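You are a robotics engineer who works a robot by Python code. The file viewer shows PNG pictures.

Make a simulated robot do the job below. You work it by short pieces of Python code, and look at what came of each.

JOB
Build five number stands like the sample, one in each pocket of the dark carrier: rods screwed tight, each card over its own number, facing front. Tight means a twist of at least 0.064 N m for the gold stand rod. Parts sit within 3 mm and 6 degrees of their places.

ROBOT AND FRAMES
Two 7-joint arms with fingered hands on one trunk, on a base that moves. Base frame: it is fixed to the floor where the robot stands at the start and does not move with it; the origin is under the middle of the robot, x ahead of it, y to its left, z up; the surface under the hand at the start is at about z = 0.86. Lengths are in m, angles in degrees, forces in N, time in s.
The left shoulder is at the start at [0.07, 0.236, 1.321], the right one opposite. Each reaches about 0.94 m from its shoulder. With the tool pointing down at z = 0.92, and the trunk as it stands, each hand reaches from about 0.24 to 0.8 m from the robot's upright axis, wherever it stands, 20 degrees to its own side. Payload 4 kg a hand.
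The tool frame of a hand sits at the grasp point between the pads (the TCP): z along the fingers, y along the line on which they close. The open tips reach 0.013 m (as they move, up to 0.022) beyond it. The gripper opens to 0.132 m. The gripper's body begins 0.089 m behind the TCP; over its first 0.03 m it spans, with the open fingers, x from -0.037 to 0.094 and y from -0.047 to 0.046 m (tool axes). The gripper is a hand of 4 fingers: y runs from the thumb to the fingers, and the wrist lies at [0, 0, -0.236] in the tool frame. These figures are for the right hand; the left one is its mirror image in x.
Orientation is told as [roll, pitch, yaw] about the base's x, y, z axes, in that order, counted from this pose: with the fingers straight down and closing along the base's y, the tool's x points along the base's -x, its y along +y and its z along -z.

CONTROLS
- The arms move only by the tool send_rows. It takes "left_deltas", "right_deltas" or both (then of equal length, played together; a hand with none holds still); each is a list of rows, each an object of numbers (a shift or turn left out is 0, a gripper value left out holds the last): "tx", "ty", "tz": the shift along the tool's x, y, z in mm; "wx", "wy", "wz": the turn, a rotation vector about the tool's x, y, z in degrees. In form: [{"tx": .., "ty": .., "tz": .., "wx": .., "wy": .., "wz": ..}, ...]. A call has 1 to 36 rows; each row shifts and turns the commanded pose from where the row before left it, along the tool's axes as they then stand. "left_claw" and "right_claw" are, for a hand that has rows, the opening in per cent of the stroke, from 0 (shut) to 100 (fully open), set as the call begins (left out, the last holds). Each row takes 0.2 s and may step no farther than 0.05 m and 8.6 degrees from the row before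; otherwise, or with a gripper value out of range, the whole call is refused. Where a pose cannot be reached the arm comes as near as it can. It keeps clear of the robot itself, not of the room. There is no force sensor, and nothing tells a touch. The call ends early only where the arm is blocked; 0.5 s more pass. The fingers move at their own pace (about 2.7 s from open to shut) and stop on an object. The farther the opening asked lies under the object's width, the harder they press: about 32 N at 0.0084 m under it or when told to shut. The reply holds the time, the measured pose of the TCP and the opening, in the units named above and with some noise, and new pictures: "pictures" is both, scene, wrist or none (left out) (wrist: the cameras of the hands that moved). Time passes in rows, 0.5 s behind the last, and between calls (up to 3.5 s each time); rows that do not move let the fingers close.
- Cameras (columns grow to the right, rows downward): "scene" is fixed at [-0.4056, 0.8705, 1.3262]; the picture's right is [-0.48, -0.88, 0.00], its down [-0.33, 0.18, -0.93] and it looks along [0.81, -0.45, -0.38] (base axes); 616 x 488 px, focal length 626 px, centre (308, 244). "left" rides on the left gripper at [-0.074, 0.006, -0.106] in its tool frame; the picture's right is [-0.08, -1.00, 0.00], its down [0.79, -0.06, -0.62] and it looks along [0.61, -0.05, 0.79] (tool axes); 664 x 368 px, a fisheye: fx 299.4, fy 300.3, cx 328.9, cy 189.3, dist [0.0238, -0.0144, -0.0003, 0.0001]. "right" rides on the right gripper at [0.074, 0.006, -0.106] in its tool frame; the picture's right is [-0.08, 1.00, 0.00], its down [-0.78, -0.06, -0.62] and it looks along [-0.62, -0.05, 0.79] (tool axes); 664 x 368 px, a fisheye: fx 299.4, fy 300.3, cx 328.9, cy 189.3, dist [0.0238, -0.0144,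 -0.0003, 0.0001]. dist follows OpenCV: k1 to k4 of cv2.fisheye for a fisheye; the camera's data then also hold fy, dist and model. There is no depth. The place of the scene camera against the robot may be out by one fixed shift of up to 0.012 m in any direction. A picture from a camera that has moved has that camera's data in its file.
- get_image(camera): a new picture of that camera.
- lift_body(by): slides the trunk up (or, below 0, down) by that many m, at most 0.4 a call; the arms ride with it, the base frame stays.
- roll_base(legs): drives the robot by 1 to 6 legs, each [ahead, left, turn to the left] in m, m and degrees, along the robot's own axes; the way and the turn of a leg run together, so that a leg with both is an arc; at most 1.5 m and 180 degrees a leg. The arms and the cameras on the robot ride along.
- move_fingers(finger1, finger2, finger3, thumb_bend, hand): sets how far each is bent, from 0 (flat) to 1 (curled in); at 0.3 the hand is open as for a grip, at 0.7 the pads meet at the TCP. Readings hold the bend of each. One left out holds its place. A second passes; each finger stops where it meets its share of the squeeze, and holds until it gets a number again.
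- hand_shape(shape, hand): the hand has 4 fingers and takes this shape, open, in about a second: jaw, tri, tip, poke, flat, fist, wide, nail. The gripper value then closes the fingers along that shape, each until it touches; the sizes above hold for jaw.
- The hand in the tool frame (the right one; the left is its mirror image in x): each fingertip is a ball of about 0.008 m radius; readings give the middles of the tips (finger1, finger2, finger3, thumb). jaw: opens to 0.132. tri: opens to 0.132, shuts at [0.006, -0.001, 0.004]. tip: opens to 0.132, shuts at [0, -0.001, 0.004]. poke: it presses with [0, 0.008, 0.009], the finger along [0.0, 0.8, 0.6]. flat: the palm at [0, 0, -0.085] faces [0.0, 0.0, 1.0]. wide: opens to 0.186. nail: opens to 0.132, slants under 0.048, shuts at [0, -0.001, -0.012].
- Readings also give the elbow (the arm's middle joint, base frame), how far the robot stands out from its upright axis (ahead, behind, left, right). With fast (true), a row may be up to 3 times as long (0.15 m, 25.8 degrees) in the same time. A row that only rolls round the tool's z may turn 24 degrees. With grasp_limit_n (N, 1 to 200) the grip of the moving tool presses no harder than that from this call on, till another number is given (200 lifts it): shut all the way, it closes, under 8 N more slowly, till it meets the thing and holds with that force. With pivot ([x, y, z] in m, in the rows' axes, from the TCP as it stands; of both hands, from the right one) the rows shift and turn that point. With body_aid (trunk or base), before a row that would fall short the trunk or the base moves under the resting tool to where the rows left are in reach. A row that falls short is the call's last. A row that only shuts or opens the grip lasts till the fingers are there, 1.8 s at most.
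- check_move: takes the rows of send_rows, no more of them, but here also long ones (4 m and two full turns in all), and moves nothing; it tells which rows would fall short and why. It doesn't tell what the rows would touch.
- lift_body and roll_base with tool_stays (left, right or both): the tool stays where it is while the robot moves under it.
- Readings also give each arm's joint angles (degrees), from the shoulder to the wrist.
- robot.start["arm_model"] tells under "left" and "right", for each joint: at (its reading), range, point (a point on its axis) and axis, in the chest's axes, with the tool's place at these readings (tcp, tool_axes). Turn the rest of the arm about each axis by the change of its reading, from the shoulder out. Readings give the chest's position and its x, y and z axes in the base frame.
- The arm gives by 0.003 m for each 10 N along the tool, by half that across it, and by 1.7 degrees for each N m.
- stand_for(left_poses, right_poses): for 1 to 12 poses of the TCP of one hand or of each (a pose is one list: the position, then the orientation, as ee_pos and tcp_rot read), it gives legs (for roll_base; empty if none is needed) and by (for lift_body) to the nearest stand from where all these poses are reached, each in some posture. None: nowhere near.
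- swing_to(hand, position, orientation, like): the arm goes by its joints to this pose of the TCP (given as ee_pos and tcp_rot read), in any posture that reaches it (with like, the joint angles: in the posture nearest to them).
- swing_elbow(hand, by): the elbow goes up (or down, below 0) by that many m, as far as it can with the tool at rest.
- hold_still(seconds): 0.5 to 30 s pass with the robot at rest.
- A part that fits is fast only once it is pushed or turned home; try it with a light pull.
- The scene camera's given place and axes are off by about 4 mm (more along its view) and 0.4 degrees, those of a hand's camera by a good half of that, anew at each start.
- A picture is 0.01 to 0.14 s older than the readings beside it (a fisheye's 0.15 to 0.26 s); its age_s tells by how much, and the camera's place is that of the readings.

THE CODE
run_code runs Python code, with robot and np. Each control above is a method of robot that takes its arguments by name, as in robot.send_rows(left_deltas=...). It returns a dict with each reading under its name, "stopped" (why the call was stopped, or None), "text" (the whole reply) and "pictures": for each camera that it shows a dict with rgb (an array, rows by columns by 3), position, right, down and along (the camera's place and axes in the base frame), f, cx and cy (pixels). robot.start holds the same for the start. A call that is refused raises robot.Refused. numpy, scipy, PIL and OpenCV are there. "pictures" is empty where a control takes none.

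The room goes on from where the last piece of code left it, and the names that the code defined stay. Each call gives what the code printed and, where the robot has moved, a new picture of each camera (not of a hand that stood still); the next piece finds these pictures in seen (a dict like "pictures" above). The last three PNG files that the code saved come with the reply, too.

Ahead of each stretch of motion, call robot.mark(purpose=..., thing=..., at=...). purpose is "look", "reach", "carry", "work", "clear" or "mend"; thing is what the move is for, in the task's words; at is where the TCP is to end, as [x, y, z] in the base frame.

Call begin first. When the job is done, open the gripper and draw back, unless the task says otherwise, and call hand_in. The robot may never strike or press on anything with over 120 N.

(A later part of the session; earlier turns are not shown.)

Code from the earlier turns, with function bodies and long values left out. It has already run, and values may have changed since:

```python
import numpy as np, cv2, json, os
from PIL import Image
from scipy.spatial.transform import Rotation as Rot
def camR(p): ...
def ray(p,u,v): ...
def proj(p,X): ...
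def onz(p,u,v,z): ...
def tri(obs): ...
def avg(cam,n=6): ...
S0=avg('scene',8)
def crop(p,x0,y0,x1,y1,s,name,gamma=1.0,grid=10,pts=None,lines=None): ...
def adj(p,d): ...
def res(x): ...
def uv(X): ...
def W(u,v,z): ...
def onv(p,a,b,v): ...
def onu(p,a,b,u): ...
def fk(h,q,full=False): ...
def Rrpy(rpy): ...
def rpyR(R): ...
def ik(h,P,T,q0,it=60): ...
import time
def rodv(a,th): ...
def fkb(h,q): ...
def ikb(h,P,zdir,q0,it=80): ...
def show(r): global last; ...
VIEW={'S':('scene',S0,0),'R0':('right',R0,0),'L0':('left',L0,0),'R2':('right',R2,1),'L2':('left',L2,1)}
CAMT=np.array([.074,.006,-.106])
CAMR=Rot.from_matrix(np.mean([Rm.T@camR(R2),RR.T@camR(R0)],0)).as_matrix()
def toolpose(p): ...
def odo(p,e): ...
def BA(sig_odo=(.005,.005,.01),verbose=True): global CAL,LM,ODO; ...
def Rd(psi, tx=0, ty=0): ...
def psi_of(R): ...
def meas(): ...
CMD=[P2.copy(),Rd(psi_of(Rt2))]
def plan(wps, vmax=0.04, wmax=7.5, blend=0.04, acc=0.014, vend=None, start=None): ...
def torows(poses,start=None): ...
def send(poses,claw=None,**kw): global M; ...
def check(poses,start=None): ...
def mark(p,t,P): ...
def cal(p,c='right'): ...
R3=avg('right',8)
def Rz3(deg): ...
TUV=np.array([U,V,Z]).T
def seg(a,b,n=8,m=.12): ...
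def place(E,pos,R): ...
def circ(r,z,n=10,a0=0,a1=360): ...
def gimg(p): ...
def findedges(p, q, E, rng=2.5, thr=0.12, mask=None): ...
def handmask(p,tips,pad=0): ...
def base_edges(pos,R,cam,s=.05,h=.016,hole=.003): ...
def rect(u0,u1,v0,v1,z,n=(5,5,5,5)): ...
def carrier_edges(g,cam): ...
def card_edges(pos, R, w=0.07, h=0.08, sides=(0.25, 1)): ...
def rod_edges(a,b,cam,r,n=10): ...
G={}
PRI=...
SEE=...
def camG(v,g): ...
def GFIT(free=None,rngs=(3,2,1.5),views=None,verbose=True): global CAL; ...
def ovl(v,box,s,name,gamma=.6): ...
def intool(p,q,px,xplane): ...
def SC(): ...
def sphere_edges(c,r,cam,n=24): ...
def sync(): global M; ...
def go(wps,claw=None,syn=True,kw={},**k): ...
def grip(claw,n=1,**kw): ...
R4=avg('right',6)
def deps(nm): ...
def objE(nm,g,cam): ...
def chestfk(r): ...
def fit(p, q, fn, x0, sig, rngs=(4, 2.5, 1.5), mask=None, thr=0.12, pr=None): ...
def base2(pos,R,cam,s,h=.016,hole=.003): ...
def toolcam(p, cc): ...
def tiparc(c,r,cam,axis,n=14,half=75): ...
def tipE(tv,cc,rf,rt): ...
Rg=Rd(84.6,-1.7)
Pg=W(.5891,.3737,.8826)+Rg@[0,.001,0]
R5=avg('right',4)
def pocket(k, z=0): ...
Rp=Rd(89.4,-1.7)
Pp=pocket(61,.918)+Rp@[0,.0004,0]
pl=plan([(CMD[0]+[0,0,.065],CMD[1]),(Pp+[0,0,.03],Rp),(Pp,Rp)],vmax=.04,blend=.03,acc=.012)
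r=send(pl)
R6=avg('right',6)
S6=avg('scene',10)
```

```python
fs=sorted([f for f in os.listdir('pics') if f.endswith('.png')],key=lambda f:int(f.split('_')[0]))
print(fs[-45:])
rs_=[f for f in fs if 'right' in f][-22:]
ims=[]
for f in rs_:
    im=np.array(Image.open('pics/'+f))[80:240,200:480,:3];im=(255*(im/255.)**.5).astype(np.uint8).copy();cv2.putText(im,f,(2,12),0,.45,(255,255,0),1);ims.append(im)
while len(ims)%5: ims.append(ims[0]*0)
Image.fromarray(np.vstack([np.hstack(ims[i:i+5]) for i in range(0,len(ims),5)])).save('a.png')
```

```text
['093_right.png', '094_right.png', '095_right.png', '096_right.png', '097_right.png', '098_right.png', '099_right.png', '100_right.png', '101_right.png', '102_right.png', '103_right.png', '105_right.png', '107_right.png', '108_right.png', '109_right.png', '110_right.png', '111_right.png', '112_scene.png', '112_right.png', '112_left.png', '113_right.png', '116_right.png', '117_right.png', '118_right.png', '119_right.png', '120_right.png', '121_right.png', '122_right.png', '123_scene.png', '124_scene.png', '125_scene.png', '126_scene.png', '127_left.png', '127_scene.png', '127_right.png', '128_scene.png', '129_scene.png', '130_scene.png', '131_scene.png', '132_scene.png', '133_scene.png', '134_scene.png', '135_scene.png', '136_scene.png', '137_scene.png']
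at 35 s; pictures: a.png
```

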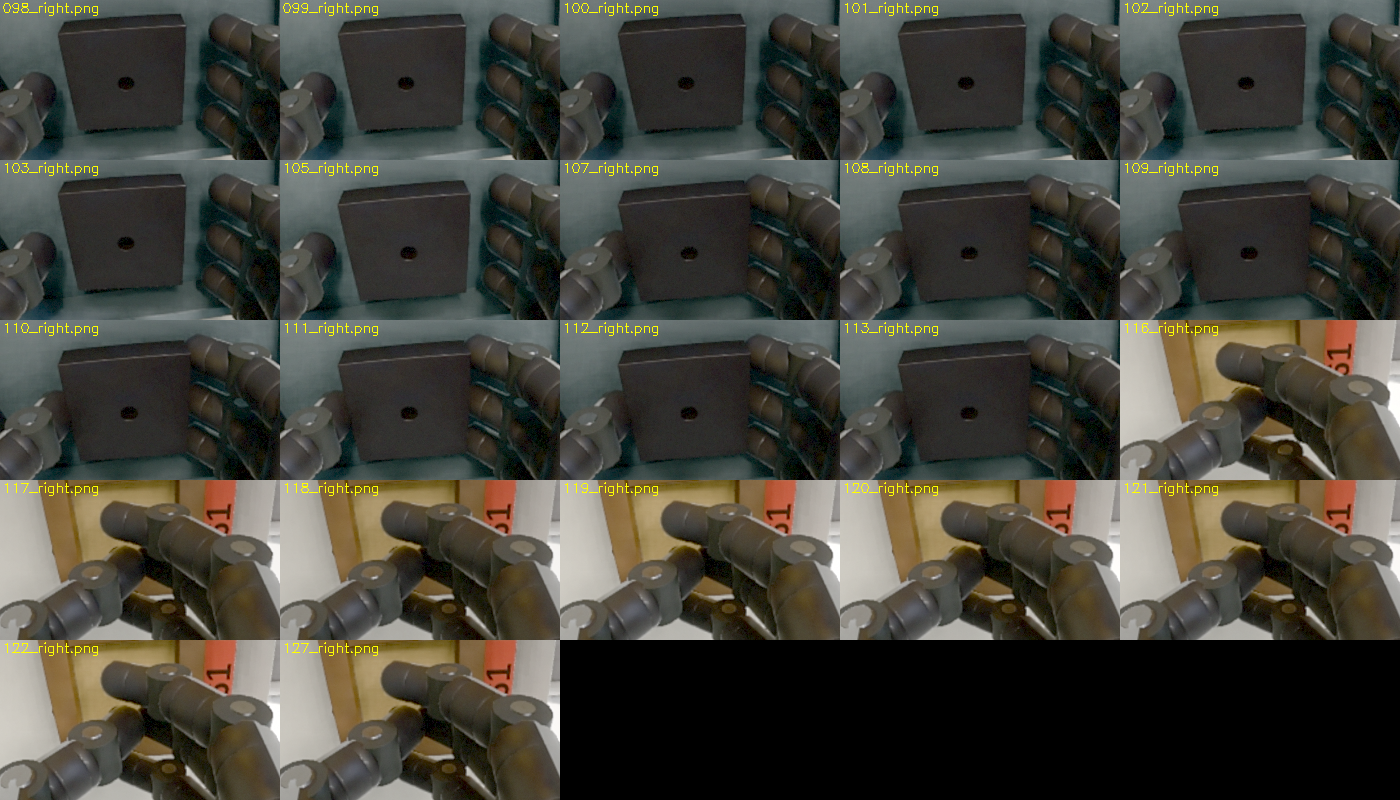

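```python
def loadpic(n):
    d=json.load(open(f'pics/{n}.json')) if os.path.exists(f'pics/{n}.json') else {}
    return np.array(Image.open(f'pics/{n}.png'))[...,:3],d
im,d=loadpic('112_scene');Pt,Rt=toolpose(R5)
ft5=np.array([[0.0226, 0.0314, 0.0049], [-0.0007, 0.0315, 0.0054], [-0.0237, 0.0311, 0.0056], [-0.0001, -0.0321, 0.0032]])
crop(im,205,245,295,315,12,'a.png',.4,pts=proj(SC(),Pt+ft5@Rt.T))
handmask(R5,ft5);VIEW['R5']=('right',R5,1);VIEW['R6']=('right',R6,1)
R6['mask'][:,:]=False;R6['mask'][98:,295:400]=True;R6['mask'][135:,:]=True
q=cal(R6)
def pk_edges(x,q):
    u,v,z,yaw,pk,pd,l0,lw=x;a=pk/2;E=[]
    for vv in(0,-.09):
        E+=[seg((a,vv-a*.9,0),(a,vv+a*.9,0),10),seg((-a,vv-a*.9,0),(-a,vv+a*.9,0),10)]
        E+=[seg((l0,vv-lw,0),(l0,vv+lw,0),8)]
    E+=[seg((-a,-a,pd),(a,-a,pd),10),seg((-a,a-.09,0),(a,a-.09,0),10),seg((-a,-.045,pd),(a,-.045,pd),0),seg((l0,-lw,0),(l0+.015,-lw,0),5),seg((l0,lw-.09,0),(l0+.015,lw-.09,0),5)]
    return place(np.vstack(E),W(u,v,z),TUV@Rz3(yaw))
x0=[*uv(pocket(61,.876)),-.6,.054,.005,-.062,.025]
x,sd=fit(R6,q,pk_edges,x0,[.005,.005,.01,2,.003,.002,.003,.0001],rngs=(7,4,2),pr='R6')
crop(R6,220,0,460,160,6,'b.png',.7,pts=proj(q,pk_edges(x,q)[:,:3]))
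Pt,Rt=toolpose(R6)
crop(S6,110,340,230,470,9,'c.png',.5,pts=proj(SC(),Pt+np.array(r['right_fingertips'])@Rt.T));
```

```text
R6 [ 0.3835  0.661   0.8765 -1.0177  0.0538  0.0161 -0.0613  0.025 ] sd [0.0001 0.0001 0.0006 0.1518 0.0002 0.001  0.0003 0.0001] [(43, 0.12)]
at 35 s; pictures: a.png, b.png, c.png
```

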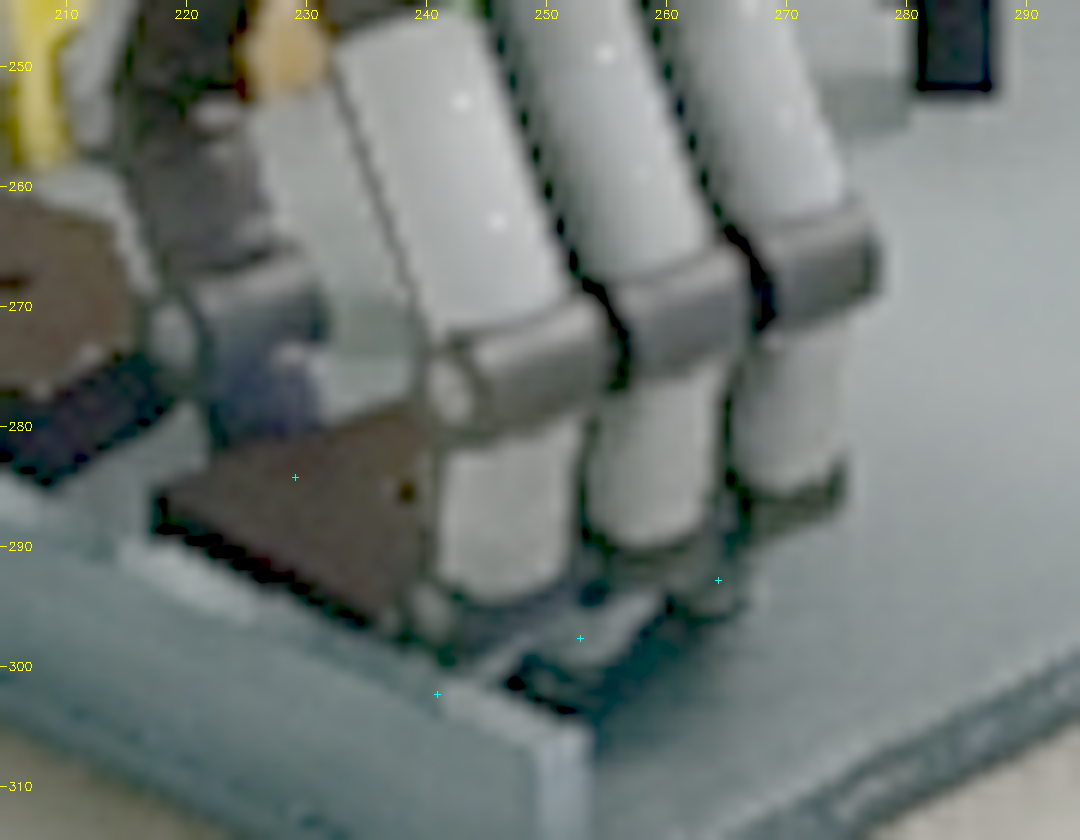

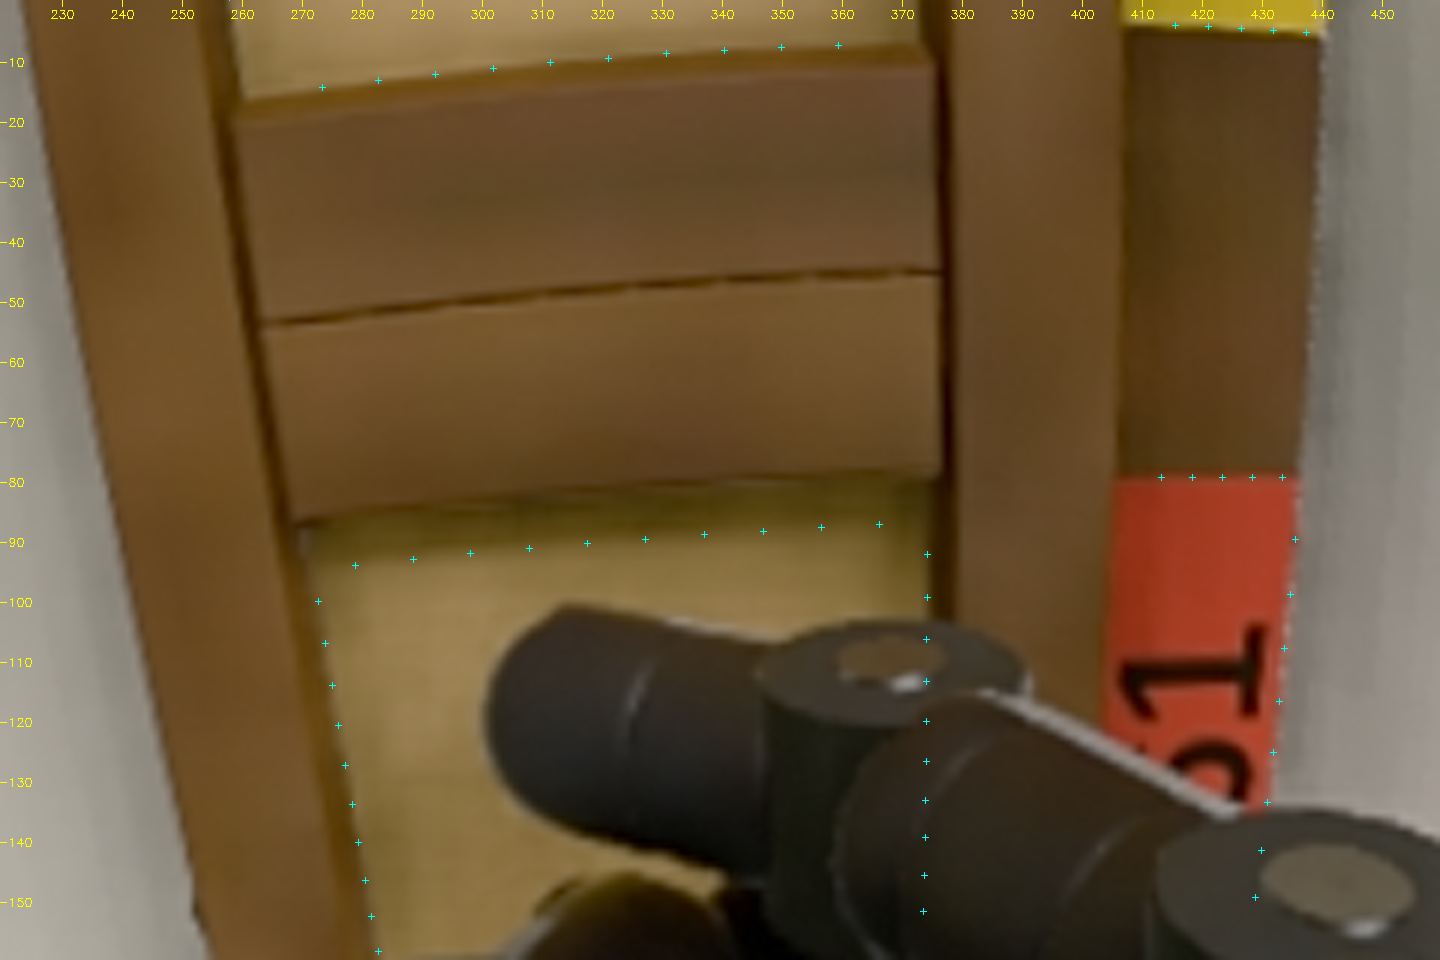

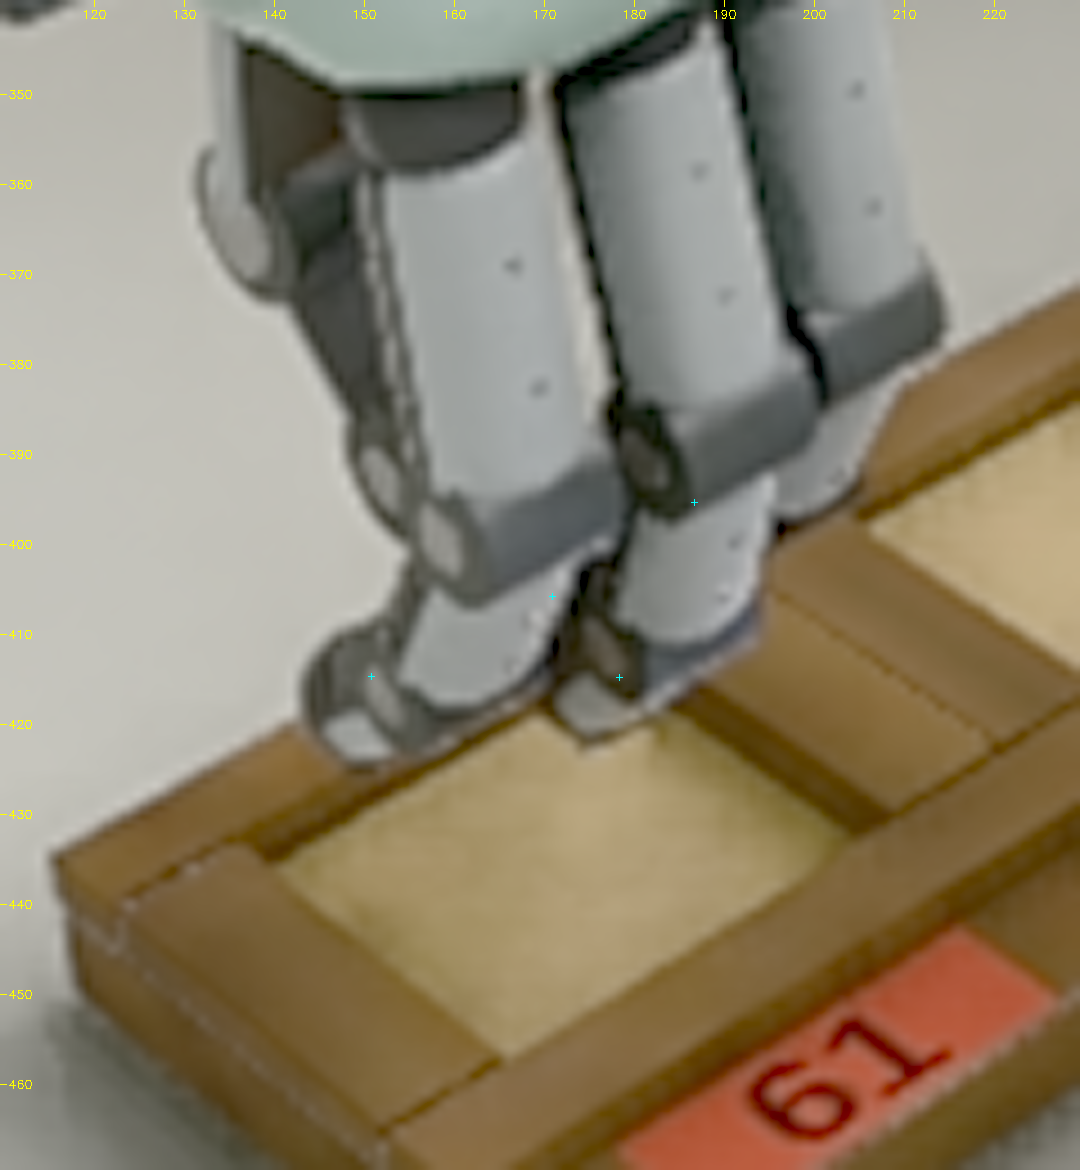

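```python
def blob(p,c,r=7,dark=True):
    g=p.get('frgb',p['rgb']).astype(float).mean(2);c=np.array(c,float)
    for i in range(3):
        x0,y0=int(round(c[0]))-r-2,int(round(c[1]))-r-2;w=g[y0:y0+2*r+5,x0:x0+2*r+5];yy,xx=np.mgrid[y0:y0+2*r+5,x0:x0+2*r+5]
        d=np.hypot(xx-c[0],yy-c[1]);bg=np.median(w[(d>r)&(d<r+2)]);v=(bg-w) if dark else (w-bg);v=np.clip(v/np.percentile(v[d<r],90),.25,.75)-.25;v*=d<=r
        c=np.array([(v*xx).sum(),(v*yy).sum()])/v.sum()
    return c
pts={'C':[(327.5,101.5),(325.3,162.5),(328.5,172.3)],'D':[(204,107.3),(147.5,179.5),(145,193)]}
for k,cs in pts.items():
    b=[blob(p,c,r_) for p,c,r_ in zip((R3,R4,R5),cs,(7,11,11) if k=='C' else(7,9,9))];print(k,np.round(b,2))
    for z in(.882,.886): print('  z',z,[uv(onz(cal(p),*c,z))[:2]*1000 for p,c in zip((R3,R4,R5),b)])
crop(R4,0,0,230,260,5,'a.png',.5);crop(R4,470,0,664,368,4,'b.png',.7,20);
```

```text
C [[327.78 101.63]
 [325.6  162.68]
 [328.71 172.49]]
  z 0.882 [array([588.9953, 376.3695]), array([589.2357, 373.6066]), array([589.1009, 376.8943])]
  z 0.886 [array([588.8471, 374.8303]), array([588.7425, 371.0382]), array([588.735 , 374.1027])]
D [[203.98 107.33]
 [147.8  179.18]
 [145.   192.86]]
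  z 0.882 [array([683.0431, 369.7874]), array([682.1634, 366.9316]), array([684.2245, 370.3291])]
  z 0.886 [array([681.0479, 368.3774]), array([678.3152, 364.6042]), array([680.3376, 367.7806])]
at 35 s; pictures: a.png, b.png
```

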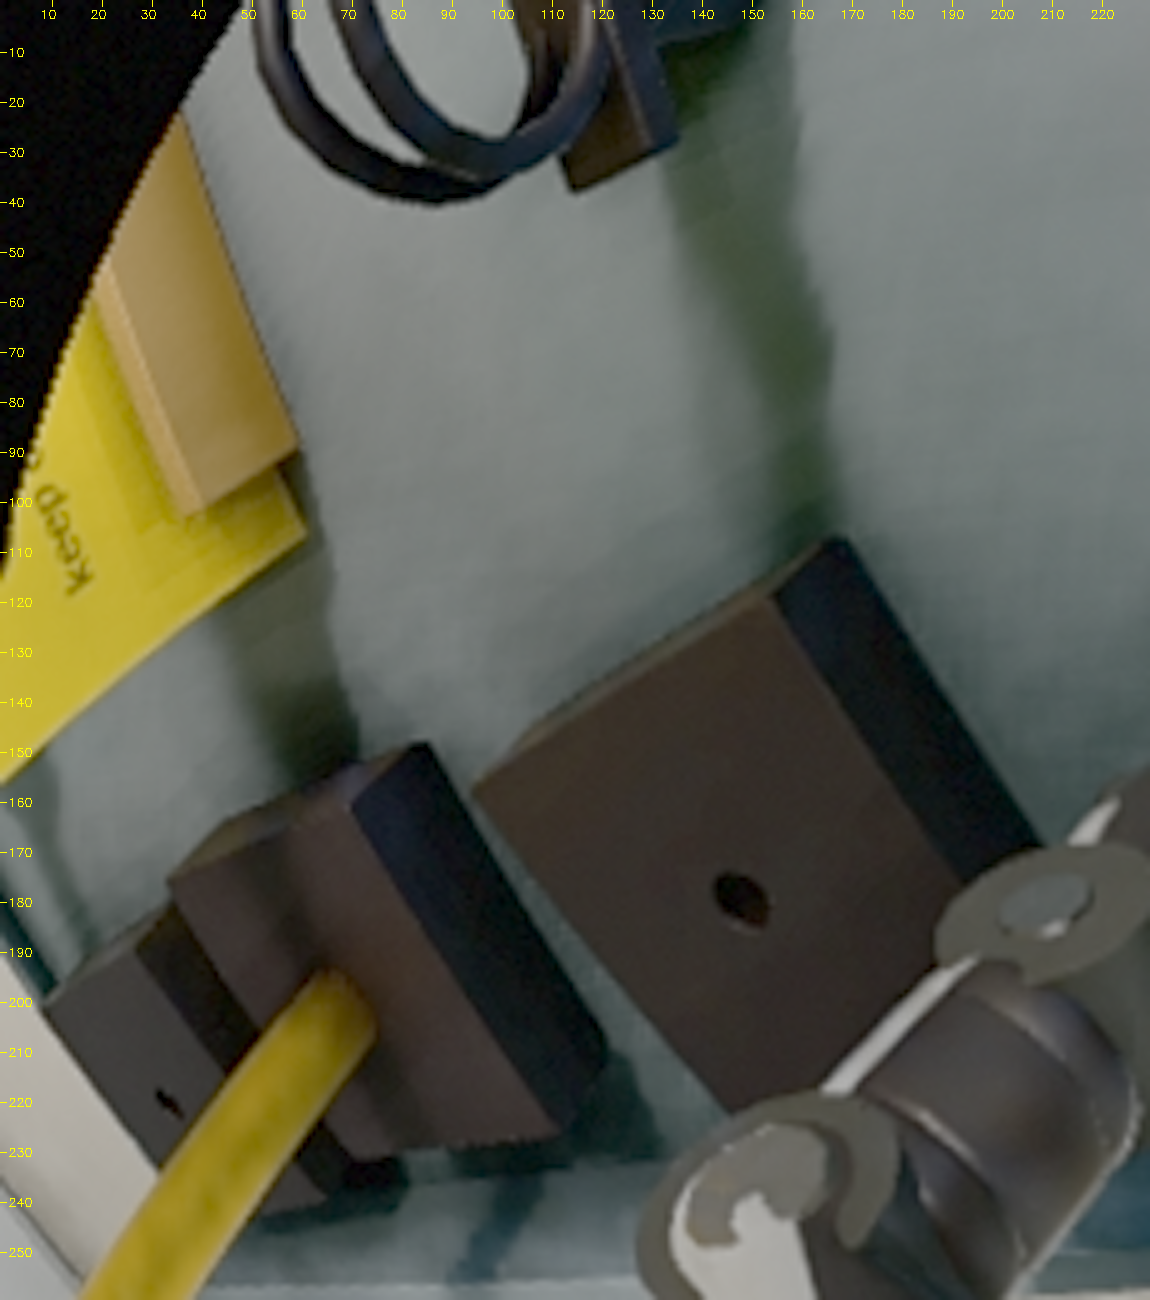

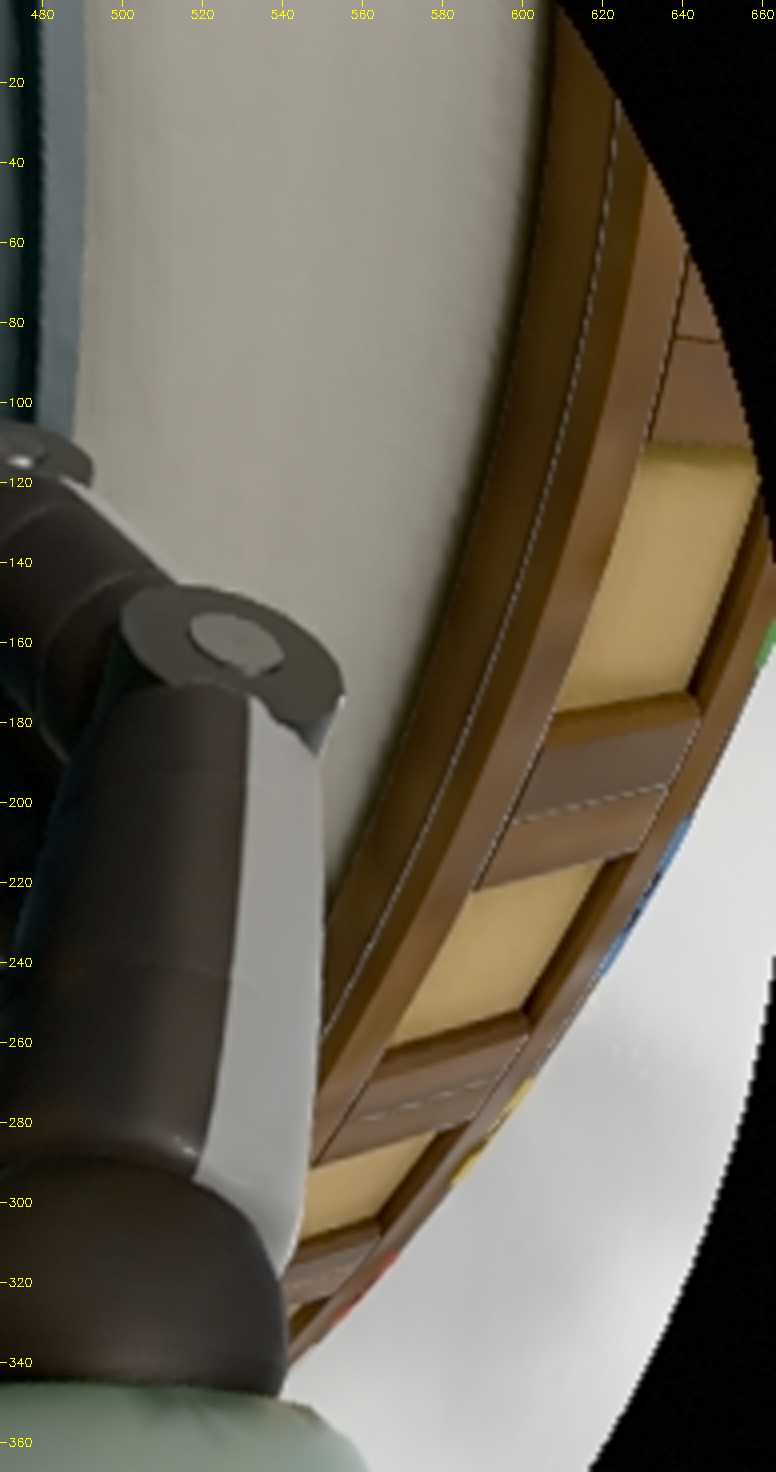

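```python
def camG(v,g):
    c,p,s=VIEW[v];q=adj(p,np.array([g[f'{c}{j}'] for j in range(6)]))
    if f'odo{s}x' in g: q=odo(q,[g[f'odo{s}x'],g[f'odo{s}y'],g[f'odo{s}h']])
    if v+'_0' in g:
        d=np.array([g[f'{v}_{j}'] for j in range(6)]);Pt=np.array(p['position'])+camR(p)@(CAMR.T@-CAMT);Rr=Rot.from_rotvec(TUV@d[3:]).as_matrix();q=dict(q)
        q['position']=Pt+Rr@(q['position']-Pt)+TUV@d[:3]
        for k in('right','down','along'): q[k]=Rr@q[k]
    return q
def loose(v,sp,sr):
    for j in range(6): G.setdefault(f'{v}_{j}',0.);PRI[f'{v}_{j}']=(0,sp if j<3 else np.radians(sr))
for v in('R2','R3','R4'): loose(v,.003,.3)
for v in('R5','R6','R0','L0'): loose(v,.0004,.08)
for j,(m,s) in enumerate(zip([-1.1,1.5,-1.0],[.7,.7,.5])): PRI[f'right{j}']=(m/1000,s/1000)
for k in('x','y','h'): PRI['odo0'+k]=(0,.002)
SEE['R5']=['C','D','car'];SEE['R6']=['car'];SEE['R4']=['C','D','car']
G.update(bz=.885,bs=.0505,bh=.014,pk=.054,pd=.006,Cu=.589,Cv=.375,Du=.6815,Dv=.3685,cz=.8765,cu=.382,cv=.4815);PRI['bh']=(.014,.001)
G['R4_2']=.004
FIX=[]
free=[k for k in G if k[0]!='E' and k[:2]!='r4']
t0=time.time()
for v in('R2','R3','R4'): GFIT(free=[f'{v}_{j}' for j in range(6)],views=[v],rngs=(5,3),verbose=False)
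GFIT(free=free,rngs=(3,2,1.5));print(time.time()-t0)
ovl('R5',(0,40,664,340),2.2,'a.png');ovl('R4',(0,40,664,340),2.2,'b.png');
```

```text
S  car:170/0.11 A:32/0.42 B:32/0.24 k62:20/0.16 k64:20/0.09 k61:17/0.13 k63:20/0.26 k65:20/0.32 r1:20/0.07 r2:20/0.08 r3:20/0.11 r5:20/0.08
R0  A:31/0.10 B:31/0.06 k62:20/0.13 k64:20/0.15 k65:14/0.16 r1:20/0.05 r2:20/0.07
L0  car:112/0.18
R2  car:94/0.09
R3  car:45/0.13 C:32/0.27 D:32/0.19 k62:11/0.18
R4  C:32/0.30 D:20/0.09 car:47/0.17
R5  C:19/0.34 D:20/0.15 car:48/0.21
R6  car:22/0.18
scene0=-9.7±2.4  scene1=2.6±1.4  scene2=-13.8±2.2  scene3=-4.2±1.3  scene4=-1.7±1.9  scene5=-0.3±1.4  right0=-1.1±0.6  right1=1.4±0.6  right2=-1.0±0.5  right3=-1.7±1.6  right4=-0.9±1.5  right5=-0.8±1.5  left0=-0.1±1.2  left1=2.1±1.5  left2=0.2±1.1  left3=-1.1±2.7  left4=0.4±2.3  left5=-2.7±2.2  Au=561.4±1.1  Av=-44.4±1.0  Ayaw=10.3±0.4  Bu=586.7±0.9  Bv=107.7±0.9  Byaw=-7.5±0.5  Cu=589.3±0.7  Cv=375.1±0.7  Cyaw=-5.4±0.2  Du=681.5±0.8  Dv=368.3±0.8  Dyaw=11.0±0.2  bz=885.4±0.8  bs=51.6±0.2  bh=16.0±0.2  cu=381.7±0.7  cv=481.2±0.7  cz=876.1±0.7  cyaw=-0.8±0.1  pk=53.3±0.2  pd=4.9±0.2  pitch=90.3±0.2  l0=-61.8±0.2  lw=25.2±0.1  lz=-0.3±0.1  k62u=742.8±1.0  k62v=281.0±0.8  k62yaw=0.8±0.4  k64u=743.7±1.0  k64v=200.9±0.9  k64yaw=0.8±0.4  k61u=745.1±1.4  k61v=120.2±1.4  k61yaw=-1.2±0.7  k63u=747.1±1.5  k63v=40.5±1.6  k63yaw=-0.7±0.9  k65u=747.9±1.3  k65v=-38.5±1.1  k65yaw=1.0±0.8  kz=949.6±0.8  kw=70.9±0.3  r1u=835.0±1.1  r1v=283.1±1.0  r2u=836.1±1.1  r2v=203.1±1.0  r3u=836.3±7.2  r3v=123.9±6.7  r5u=852.7±6.8  r5v=-50.6±7.4  rr=5.7±0.1  odo0x=-0.6±1.3  odo0y=1.2±1.4  odo0h=1.5±1.6  R2_0=0.8±1.1  R2_1=1.5±1.5  R2_2=1.7±1.3  R2_3=-3.3±3.0  R2_4=0.6±3.1  R2_5=-4.7±2.8  R3_0=0.1±0.4  R3_1=-0.3±0.5  R3_2=-0.2±0.4  R3_3=-0.5±2.5  R3_4=2.1±1.7  R3_5=2.8±1.6  R4_0=-0.3±0.4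  R4_1=1.2±0.4  R4_2=2.9±0.4  R4_3=0.6±2.2  R4_4=3.0±1.5  R4_5=4.0±1.6  R5_0=0.0±0.4  R5_1=-0.2±0.4  R5_2=0.3±0.4  R5_3=0.3±1.3  R5_4=-0.0±1.2  R5_5=1.0±1.4  R6_0=-0.0±0.4  R6_1=0.1±0.4  R6_2=-0.1±0.4  R6_3=0.2±1.4  R6_4=0.2±1.4  R6_5=-0.9±1.5  R0_0=0.0±0.4  R0_1=0.0±0.4  R0_2=-0.2±0.5  R0_3=-0.9±1.5  R0_4=0.3±1.4  R0_5=-0.3±1.3  L0_0=-0.1±0.4  L0_1=0.0±0.4  L0_2=0.0±0.4  L0_3=0.2±1.4  L0_4=0.0±1.4  L0_5=0.4±1.4
43.983184576034546
at 35 s; pictures: a.png, b.png
```

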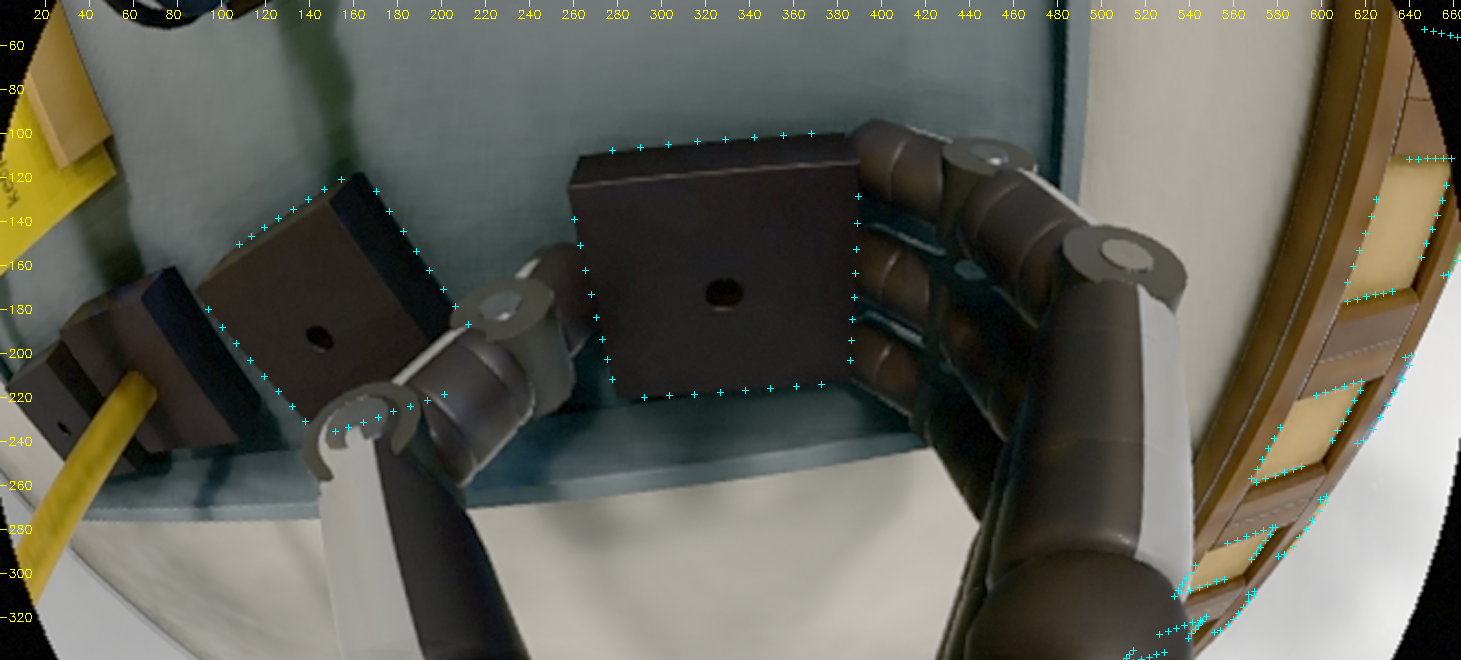

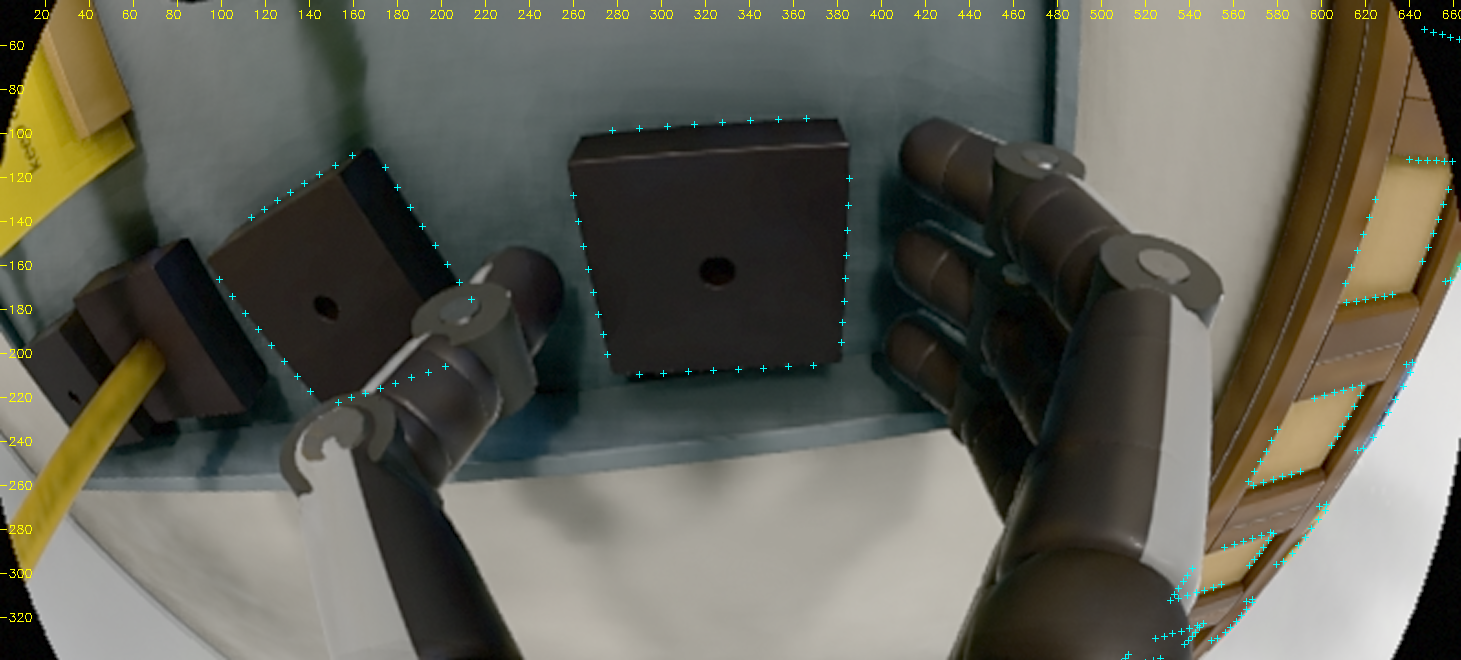

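```python
S1=SC()
def fbase(x,q,hole=0): return base_edges(W(x[0],x[1],.8854),TUV@Rz3(x[2]),q['position'],.0516,.016,hole)
c0=uv(onz(S1,261.7,287.5,.8854));print(c0)
best=None
for y0 in(-10,0,10):
    x,sd=fit(S6,S1,fbase,[c0[0],c0[1],y0],[.005,.005,10],rngs=(3,2,1.5),pr='C')
xC=x;crop(S6,200,250,310,330,10,'a.png',.45,pts=proj(S1,fbase(x,S1)[:,:3]))
q3=camG('R3',G);q4=camG('R4',G);q5=camG('R5',G)
print('wall top outer/inner R3,R4')
for z in(.89,.895,.90): print(z,uv(onz(q3,327,164.3,z)),uv(onz(q3,327,156.5,z)),uv(onz(q4,327,256.5,z)),uv(onz(q4,327,245,z)),uv(onz(S1,249,307,z)))
print('front lip')
for z in(.872,.876,.88): print(z,uv(onz(q3,435,40,z)),uv(onz(q3,427.5,40,z)),uv(onz(q4,491,40,z)),uv(onz(q4,480,40,z)),uv(onz(S1,290,299,z)))
print('sample',tri([(S1,174.7,256.5),(q3,126.5,125)])[0]@TUV)
```

```text
[0.5574 0.3558 0.8854]
C [ 0.5572  0.3559 -1.7951] sd [0.0003 0.0004 1.0106] [(26, 0.14)]
C [ 0.5572  0.3559 -1.6843] sd [0.0003 0.0004 1.0035] [(26, 0.14)]
C [ 0.5572  0.3559 -1.5393] sd [0.0003 0.0004 1.0107] [(26, 0.15)]
wall top outer/inner R3,R4
0.89 [0.5935 0.4242 0.89  ] [0.593  0.4172 0.89  ] [0.5981 0.4324 0.89  ] [0.5965 0.4228 0.89  ] [0.5185 0.42   0.89  ]
0.895 [0.5932 0.421  0.895 ] [0.5927 0.4141 0.895 ] [0.597  0.4263 0.895 ] [0.5955 0.4172 0.895 ] [0.5116 0.4263 0.895 ]
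0.9 [0.593  0.4178 0.9   ] [0.5924 0.4111 0.9   ] [0.596  0.4202 0.9   ] [0.5946 0.4115 0.9   ] [0.5047 0.4326 0.9   ]
front lip
0.872 [0.5093 0.3347 0.872 ] [0.515  0.3349 0.872 ] [0.5095 0.33   0.872 ] [0.515 0.33  0.872] [0.5145 0.336  0.872 ]
0.876 [0.5107 0.334  0.876 ] [0.5163 0.3342 0.876 ] [0.5117 0.3291 0.876 ] [0.517  0.3292 0.876 ] [0.5092 0.3416 0.876 ]
0.88 [0.5121 0.3333 0.88  ] [0.5175 0.3335 0.88  ] [0.5138 0.3283 0.88  ] [0.519  0.3283 0.88  ] [0.5039 0.3472 0.88  ]
sample [0.7601 0.3714 0.8851]
at 35 s; pictures: a.png
```

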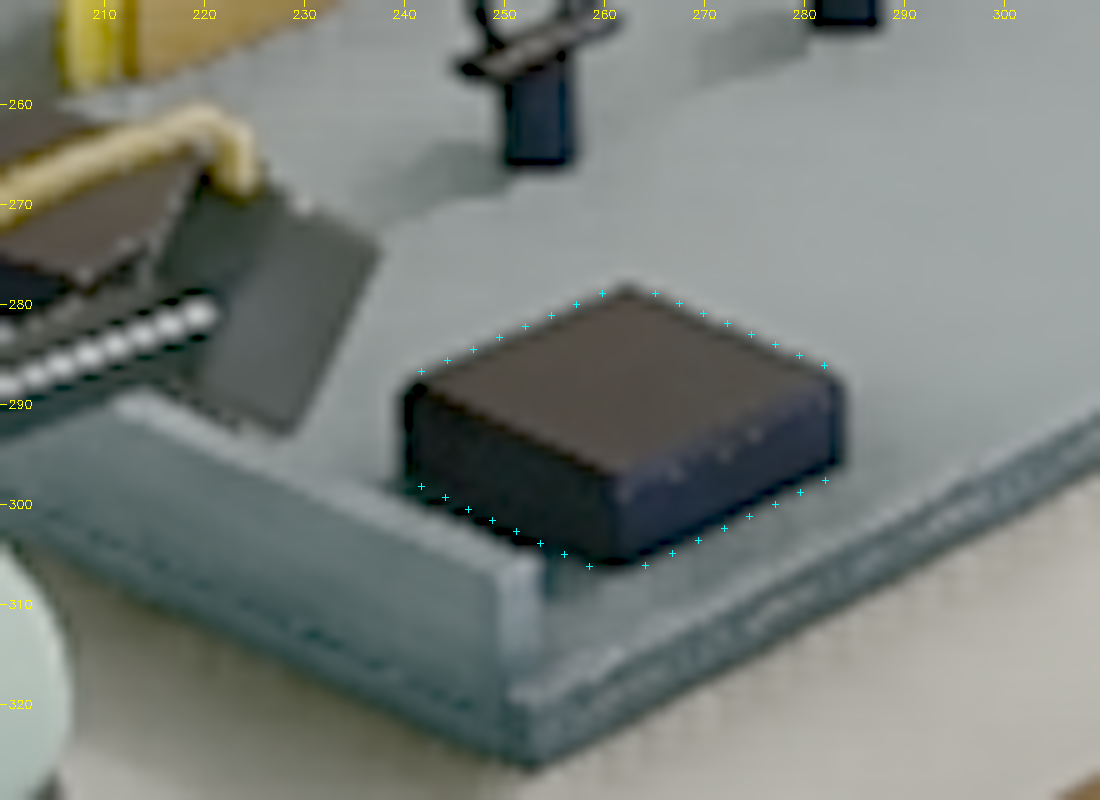

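```python
def go(wps,claw=None,syn=True,kw={},settle=1,chk=False,**k):
    if syn: sync()
    pl=plan(wps,**k);pl=pl+[pl[-1]]*settle
    if chk: check(pl)
    return send(pl,claw,**kw)
def look(n=5):
    p=avg('right',n);handmask(p,last['right_fingertips']);return p,cal(p)
Rg=Rd(178.3,-1.7);Pg=W(.5572,.3549,.8835)+Rg@[0,.001,0]
sync();pl=plan([(W(.42,.60,.955),Rd(105)),(Pg+[0,0,.075],Rd(170,-1.7)),(Pg+[0,0,.04],Rg)],blend=.04);check(pl)
mark('mend','fallen stand base',Pg)
r=send(pl+[pl[-1]]*2,claw=47)
p,q=look()
x,sd=fit(p,q,fbase,xC,[.004,.004,5],rngs=(5,3,1.5),pr='C')
crop(p,180,20,500,240,4,'a.png',.5,20,pts=proj(q,fbase(x,q)[:,:3]));
```

```text
15 rows: every row is in reach
right fingertips at the last pose, as now bent (base frame): [[0.426, 0.532, 0.922], [0.408, 0.513, 0.917], [0.383, 0.517, 0.922], [0.404, 0.525, 0.922]]
t 42.2 stop None uvz [0.5574 0.3538 0.9238] rpy [  1.7  -0.1 178.3] gap 0.0615 q [110.0, 80.3, -128.8, 112.5, -72.7, -3.7, -73.7] chest 1.3227
  meas [0.5567 0.3546 0.9245] psi 178.12 meas-cmd mm [-0.5  0.7  1. ] deg(tool) [ 0.06 -0.04  0.18]
C [ 0.5573  0.3552 -1.4909] sd [0.0001 0.0001 0.2921] [(28, 0.31)]
at 42 s; pictures: scene, right, a.png
```

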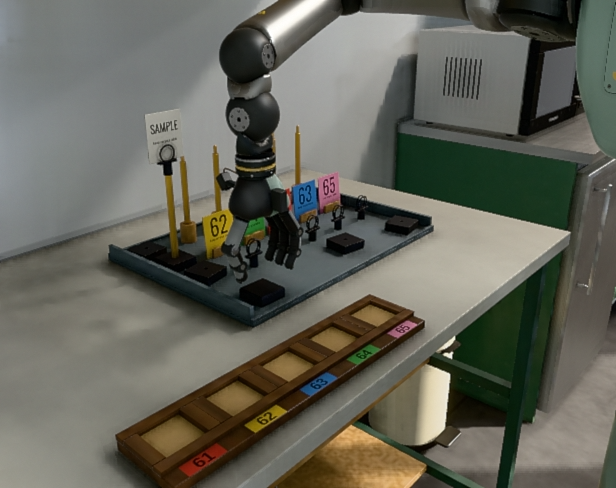

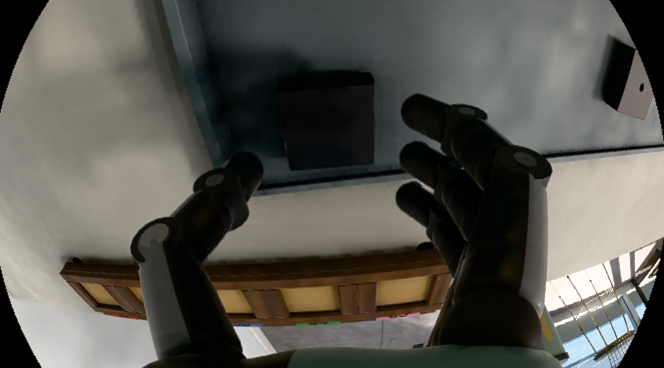

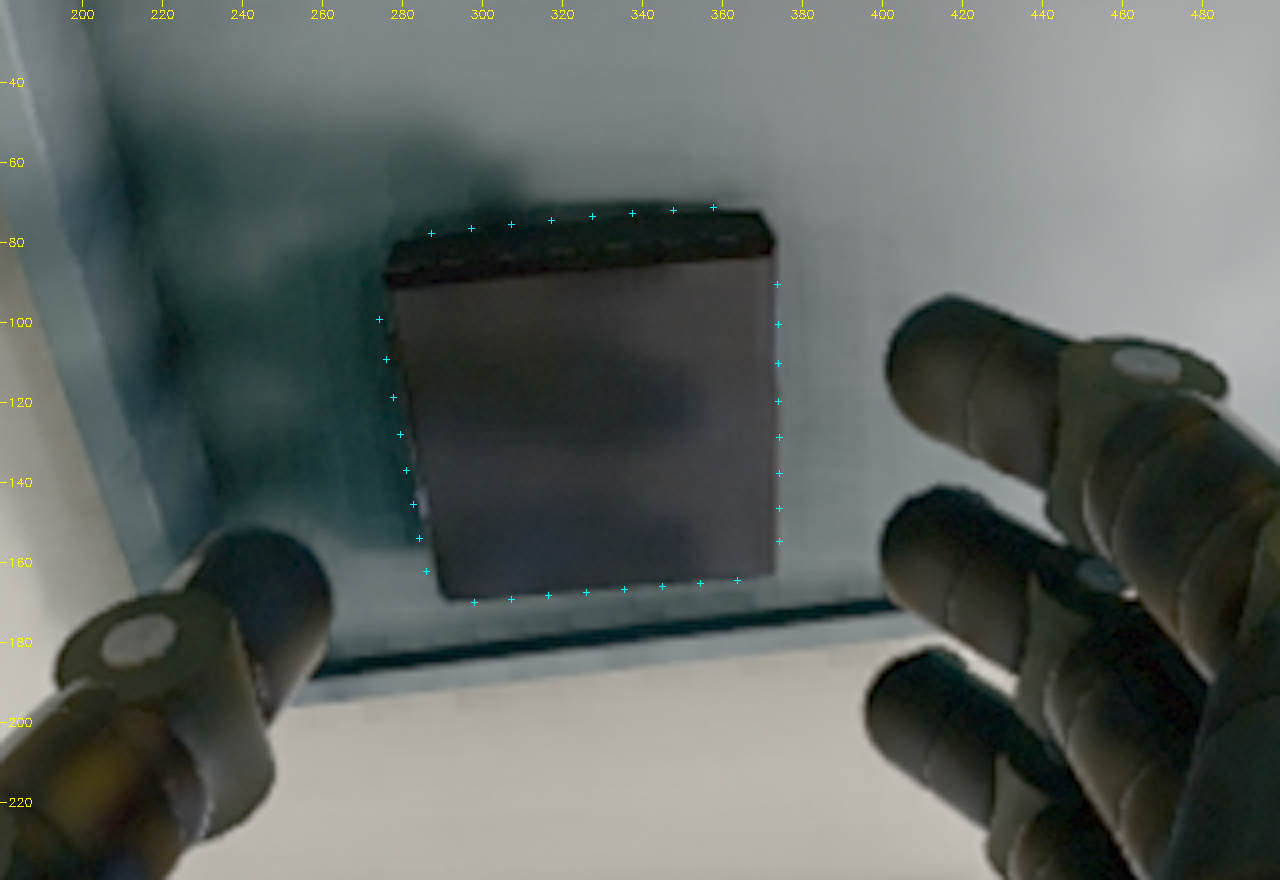

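```python
Rg=Rd(178.5,-1.7);Pg=W(.5573,.3550,.8825)+Rg@[0,.001,0]
r=go([(Pg,Rg)],vmax=.02,acc=.008)
r=grip(33,grasp_limit_n=7);print(r['right_fingertips'],r['right_bend'])
pa,qa=look(3)
r=go([(CMD[0]+[0,0,.008],CMD[1])],syn=False,vmax=.004,acc=.004);print(r['right_fingertips'],r['right_bend'])
ims=[crop(pa,200,70,480,250,2.5,None,.5,0)]
for i in range(3):
    p,q=look(2);ims.append(crop(p,200,70,480,250,2.5,None,.5,0))
Image.fromarray(np.vstack([np.hstack(ims[:2]),np.hstack(ims[2:])])).save('a.png')
crop(avg('scene',3),215,250,310,320,10,'b.png',.45);
```

```text
t 43.6 stop None uvz [0.5576 0.3528 0.882 ] rpy [  1.7   0.1 178.7] gap 0.0613 q [102.0, 78.6, -127.2, 109.7, -66.8, -5.8, -75.5] chest 1.3168
  meas [0.5581 0.3538 0.8814] psi 178.64 meas-cmd mm [ 0.8 -0.2 -1.1] deg(tool) [ 0.13  0.07 -0.14]
t 45.7 stop None uvz [0.5576 0.3527 0.8819] rpy [  1.6   0.  178.7] gap 0.049 q [102.0, 78.8, -127.2, 109.8, -66.7, -5.8, -75.7] chest 1.3168
  meas [0.5582 0.3538 0.8814] psi 178.65 meas-cmd mm [ 0.9 -0.2 -1.1] deg(tool) [ 0.15  0.07 -0.15]
[[0.0229, 0.0317, 0.0052], [0.0003, 0.0297, 0.0042], [-0.0233, 0.0307, 0.0057], [0.0001, -0.0348, 0.0028]] [0.56, 0.56, 0.56, 0.54]
t 48.9 stop None uvz [0.5583 0.3517 0.8903] rpy [  1.8   0.  178.7] gap 0.0483 q [102.8, 79.1, -126.4, 110.3, -68.4, -5.4, -75.3] chest 1.3174
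  meas [0.5584 0.3542 0.8894] psi 178.55 meas-cmd mm [ 1.1  0.2 -1.1] deg(tool) [-0.1   0.01 -0.05]
[[0.0229, 0.0317, 0.0052], [0.0003, 0.0297, 0.0042], [-0.0233, 0.0307, 0.0057], [-0.0003, -0.0349, 0.0049]] [0.56, 0.56, 0.56, 0.55]
at 49 s; pictures: scene, right, a.png, b.png
```

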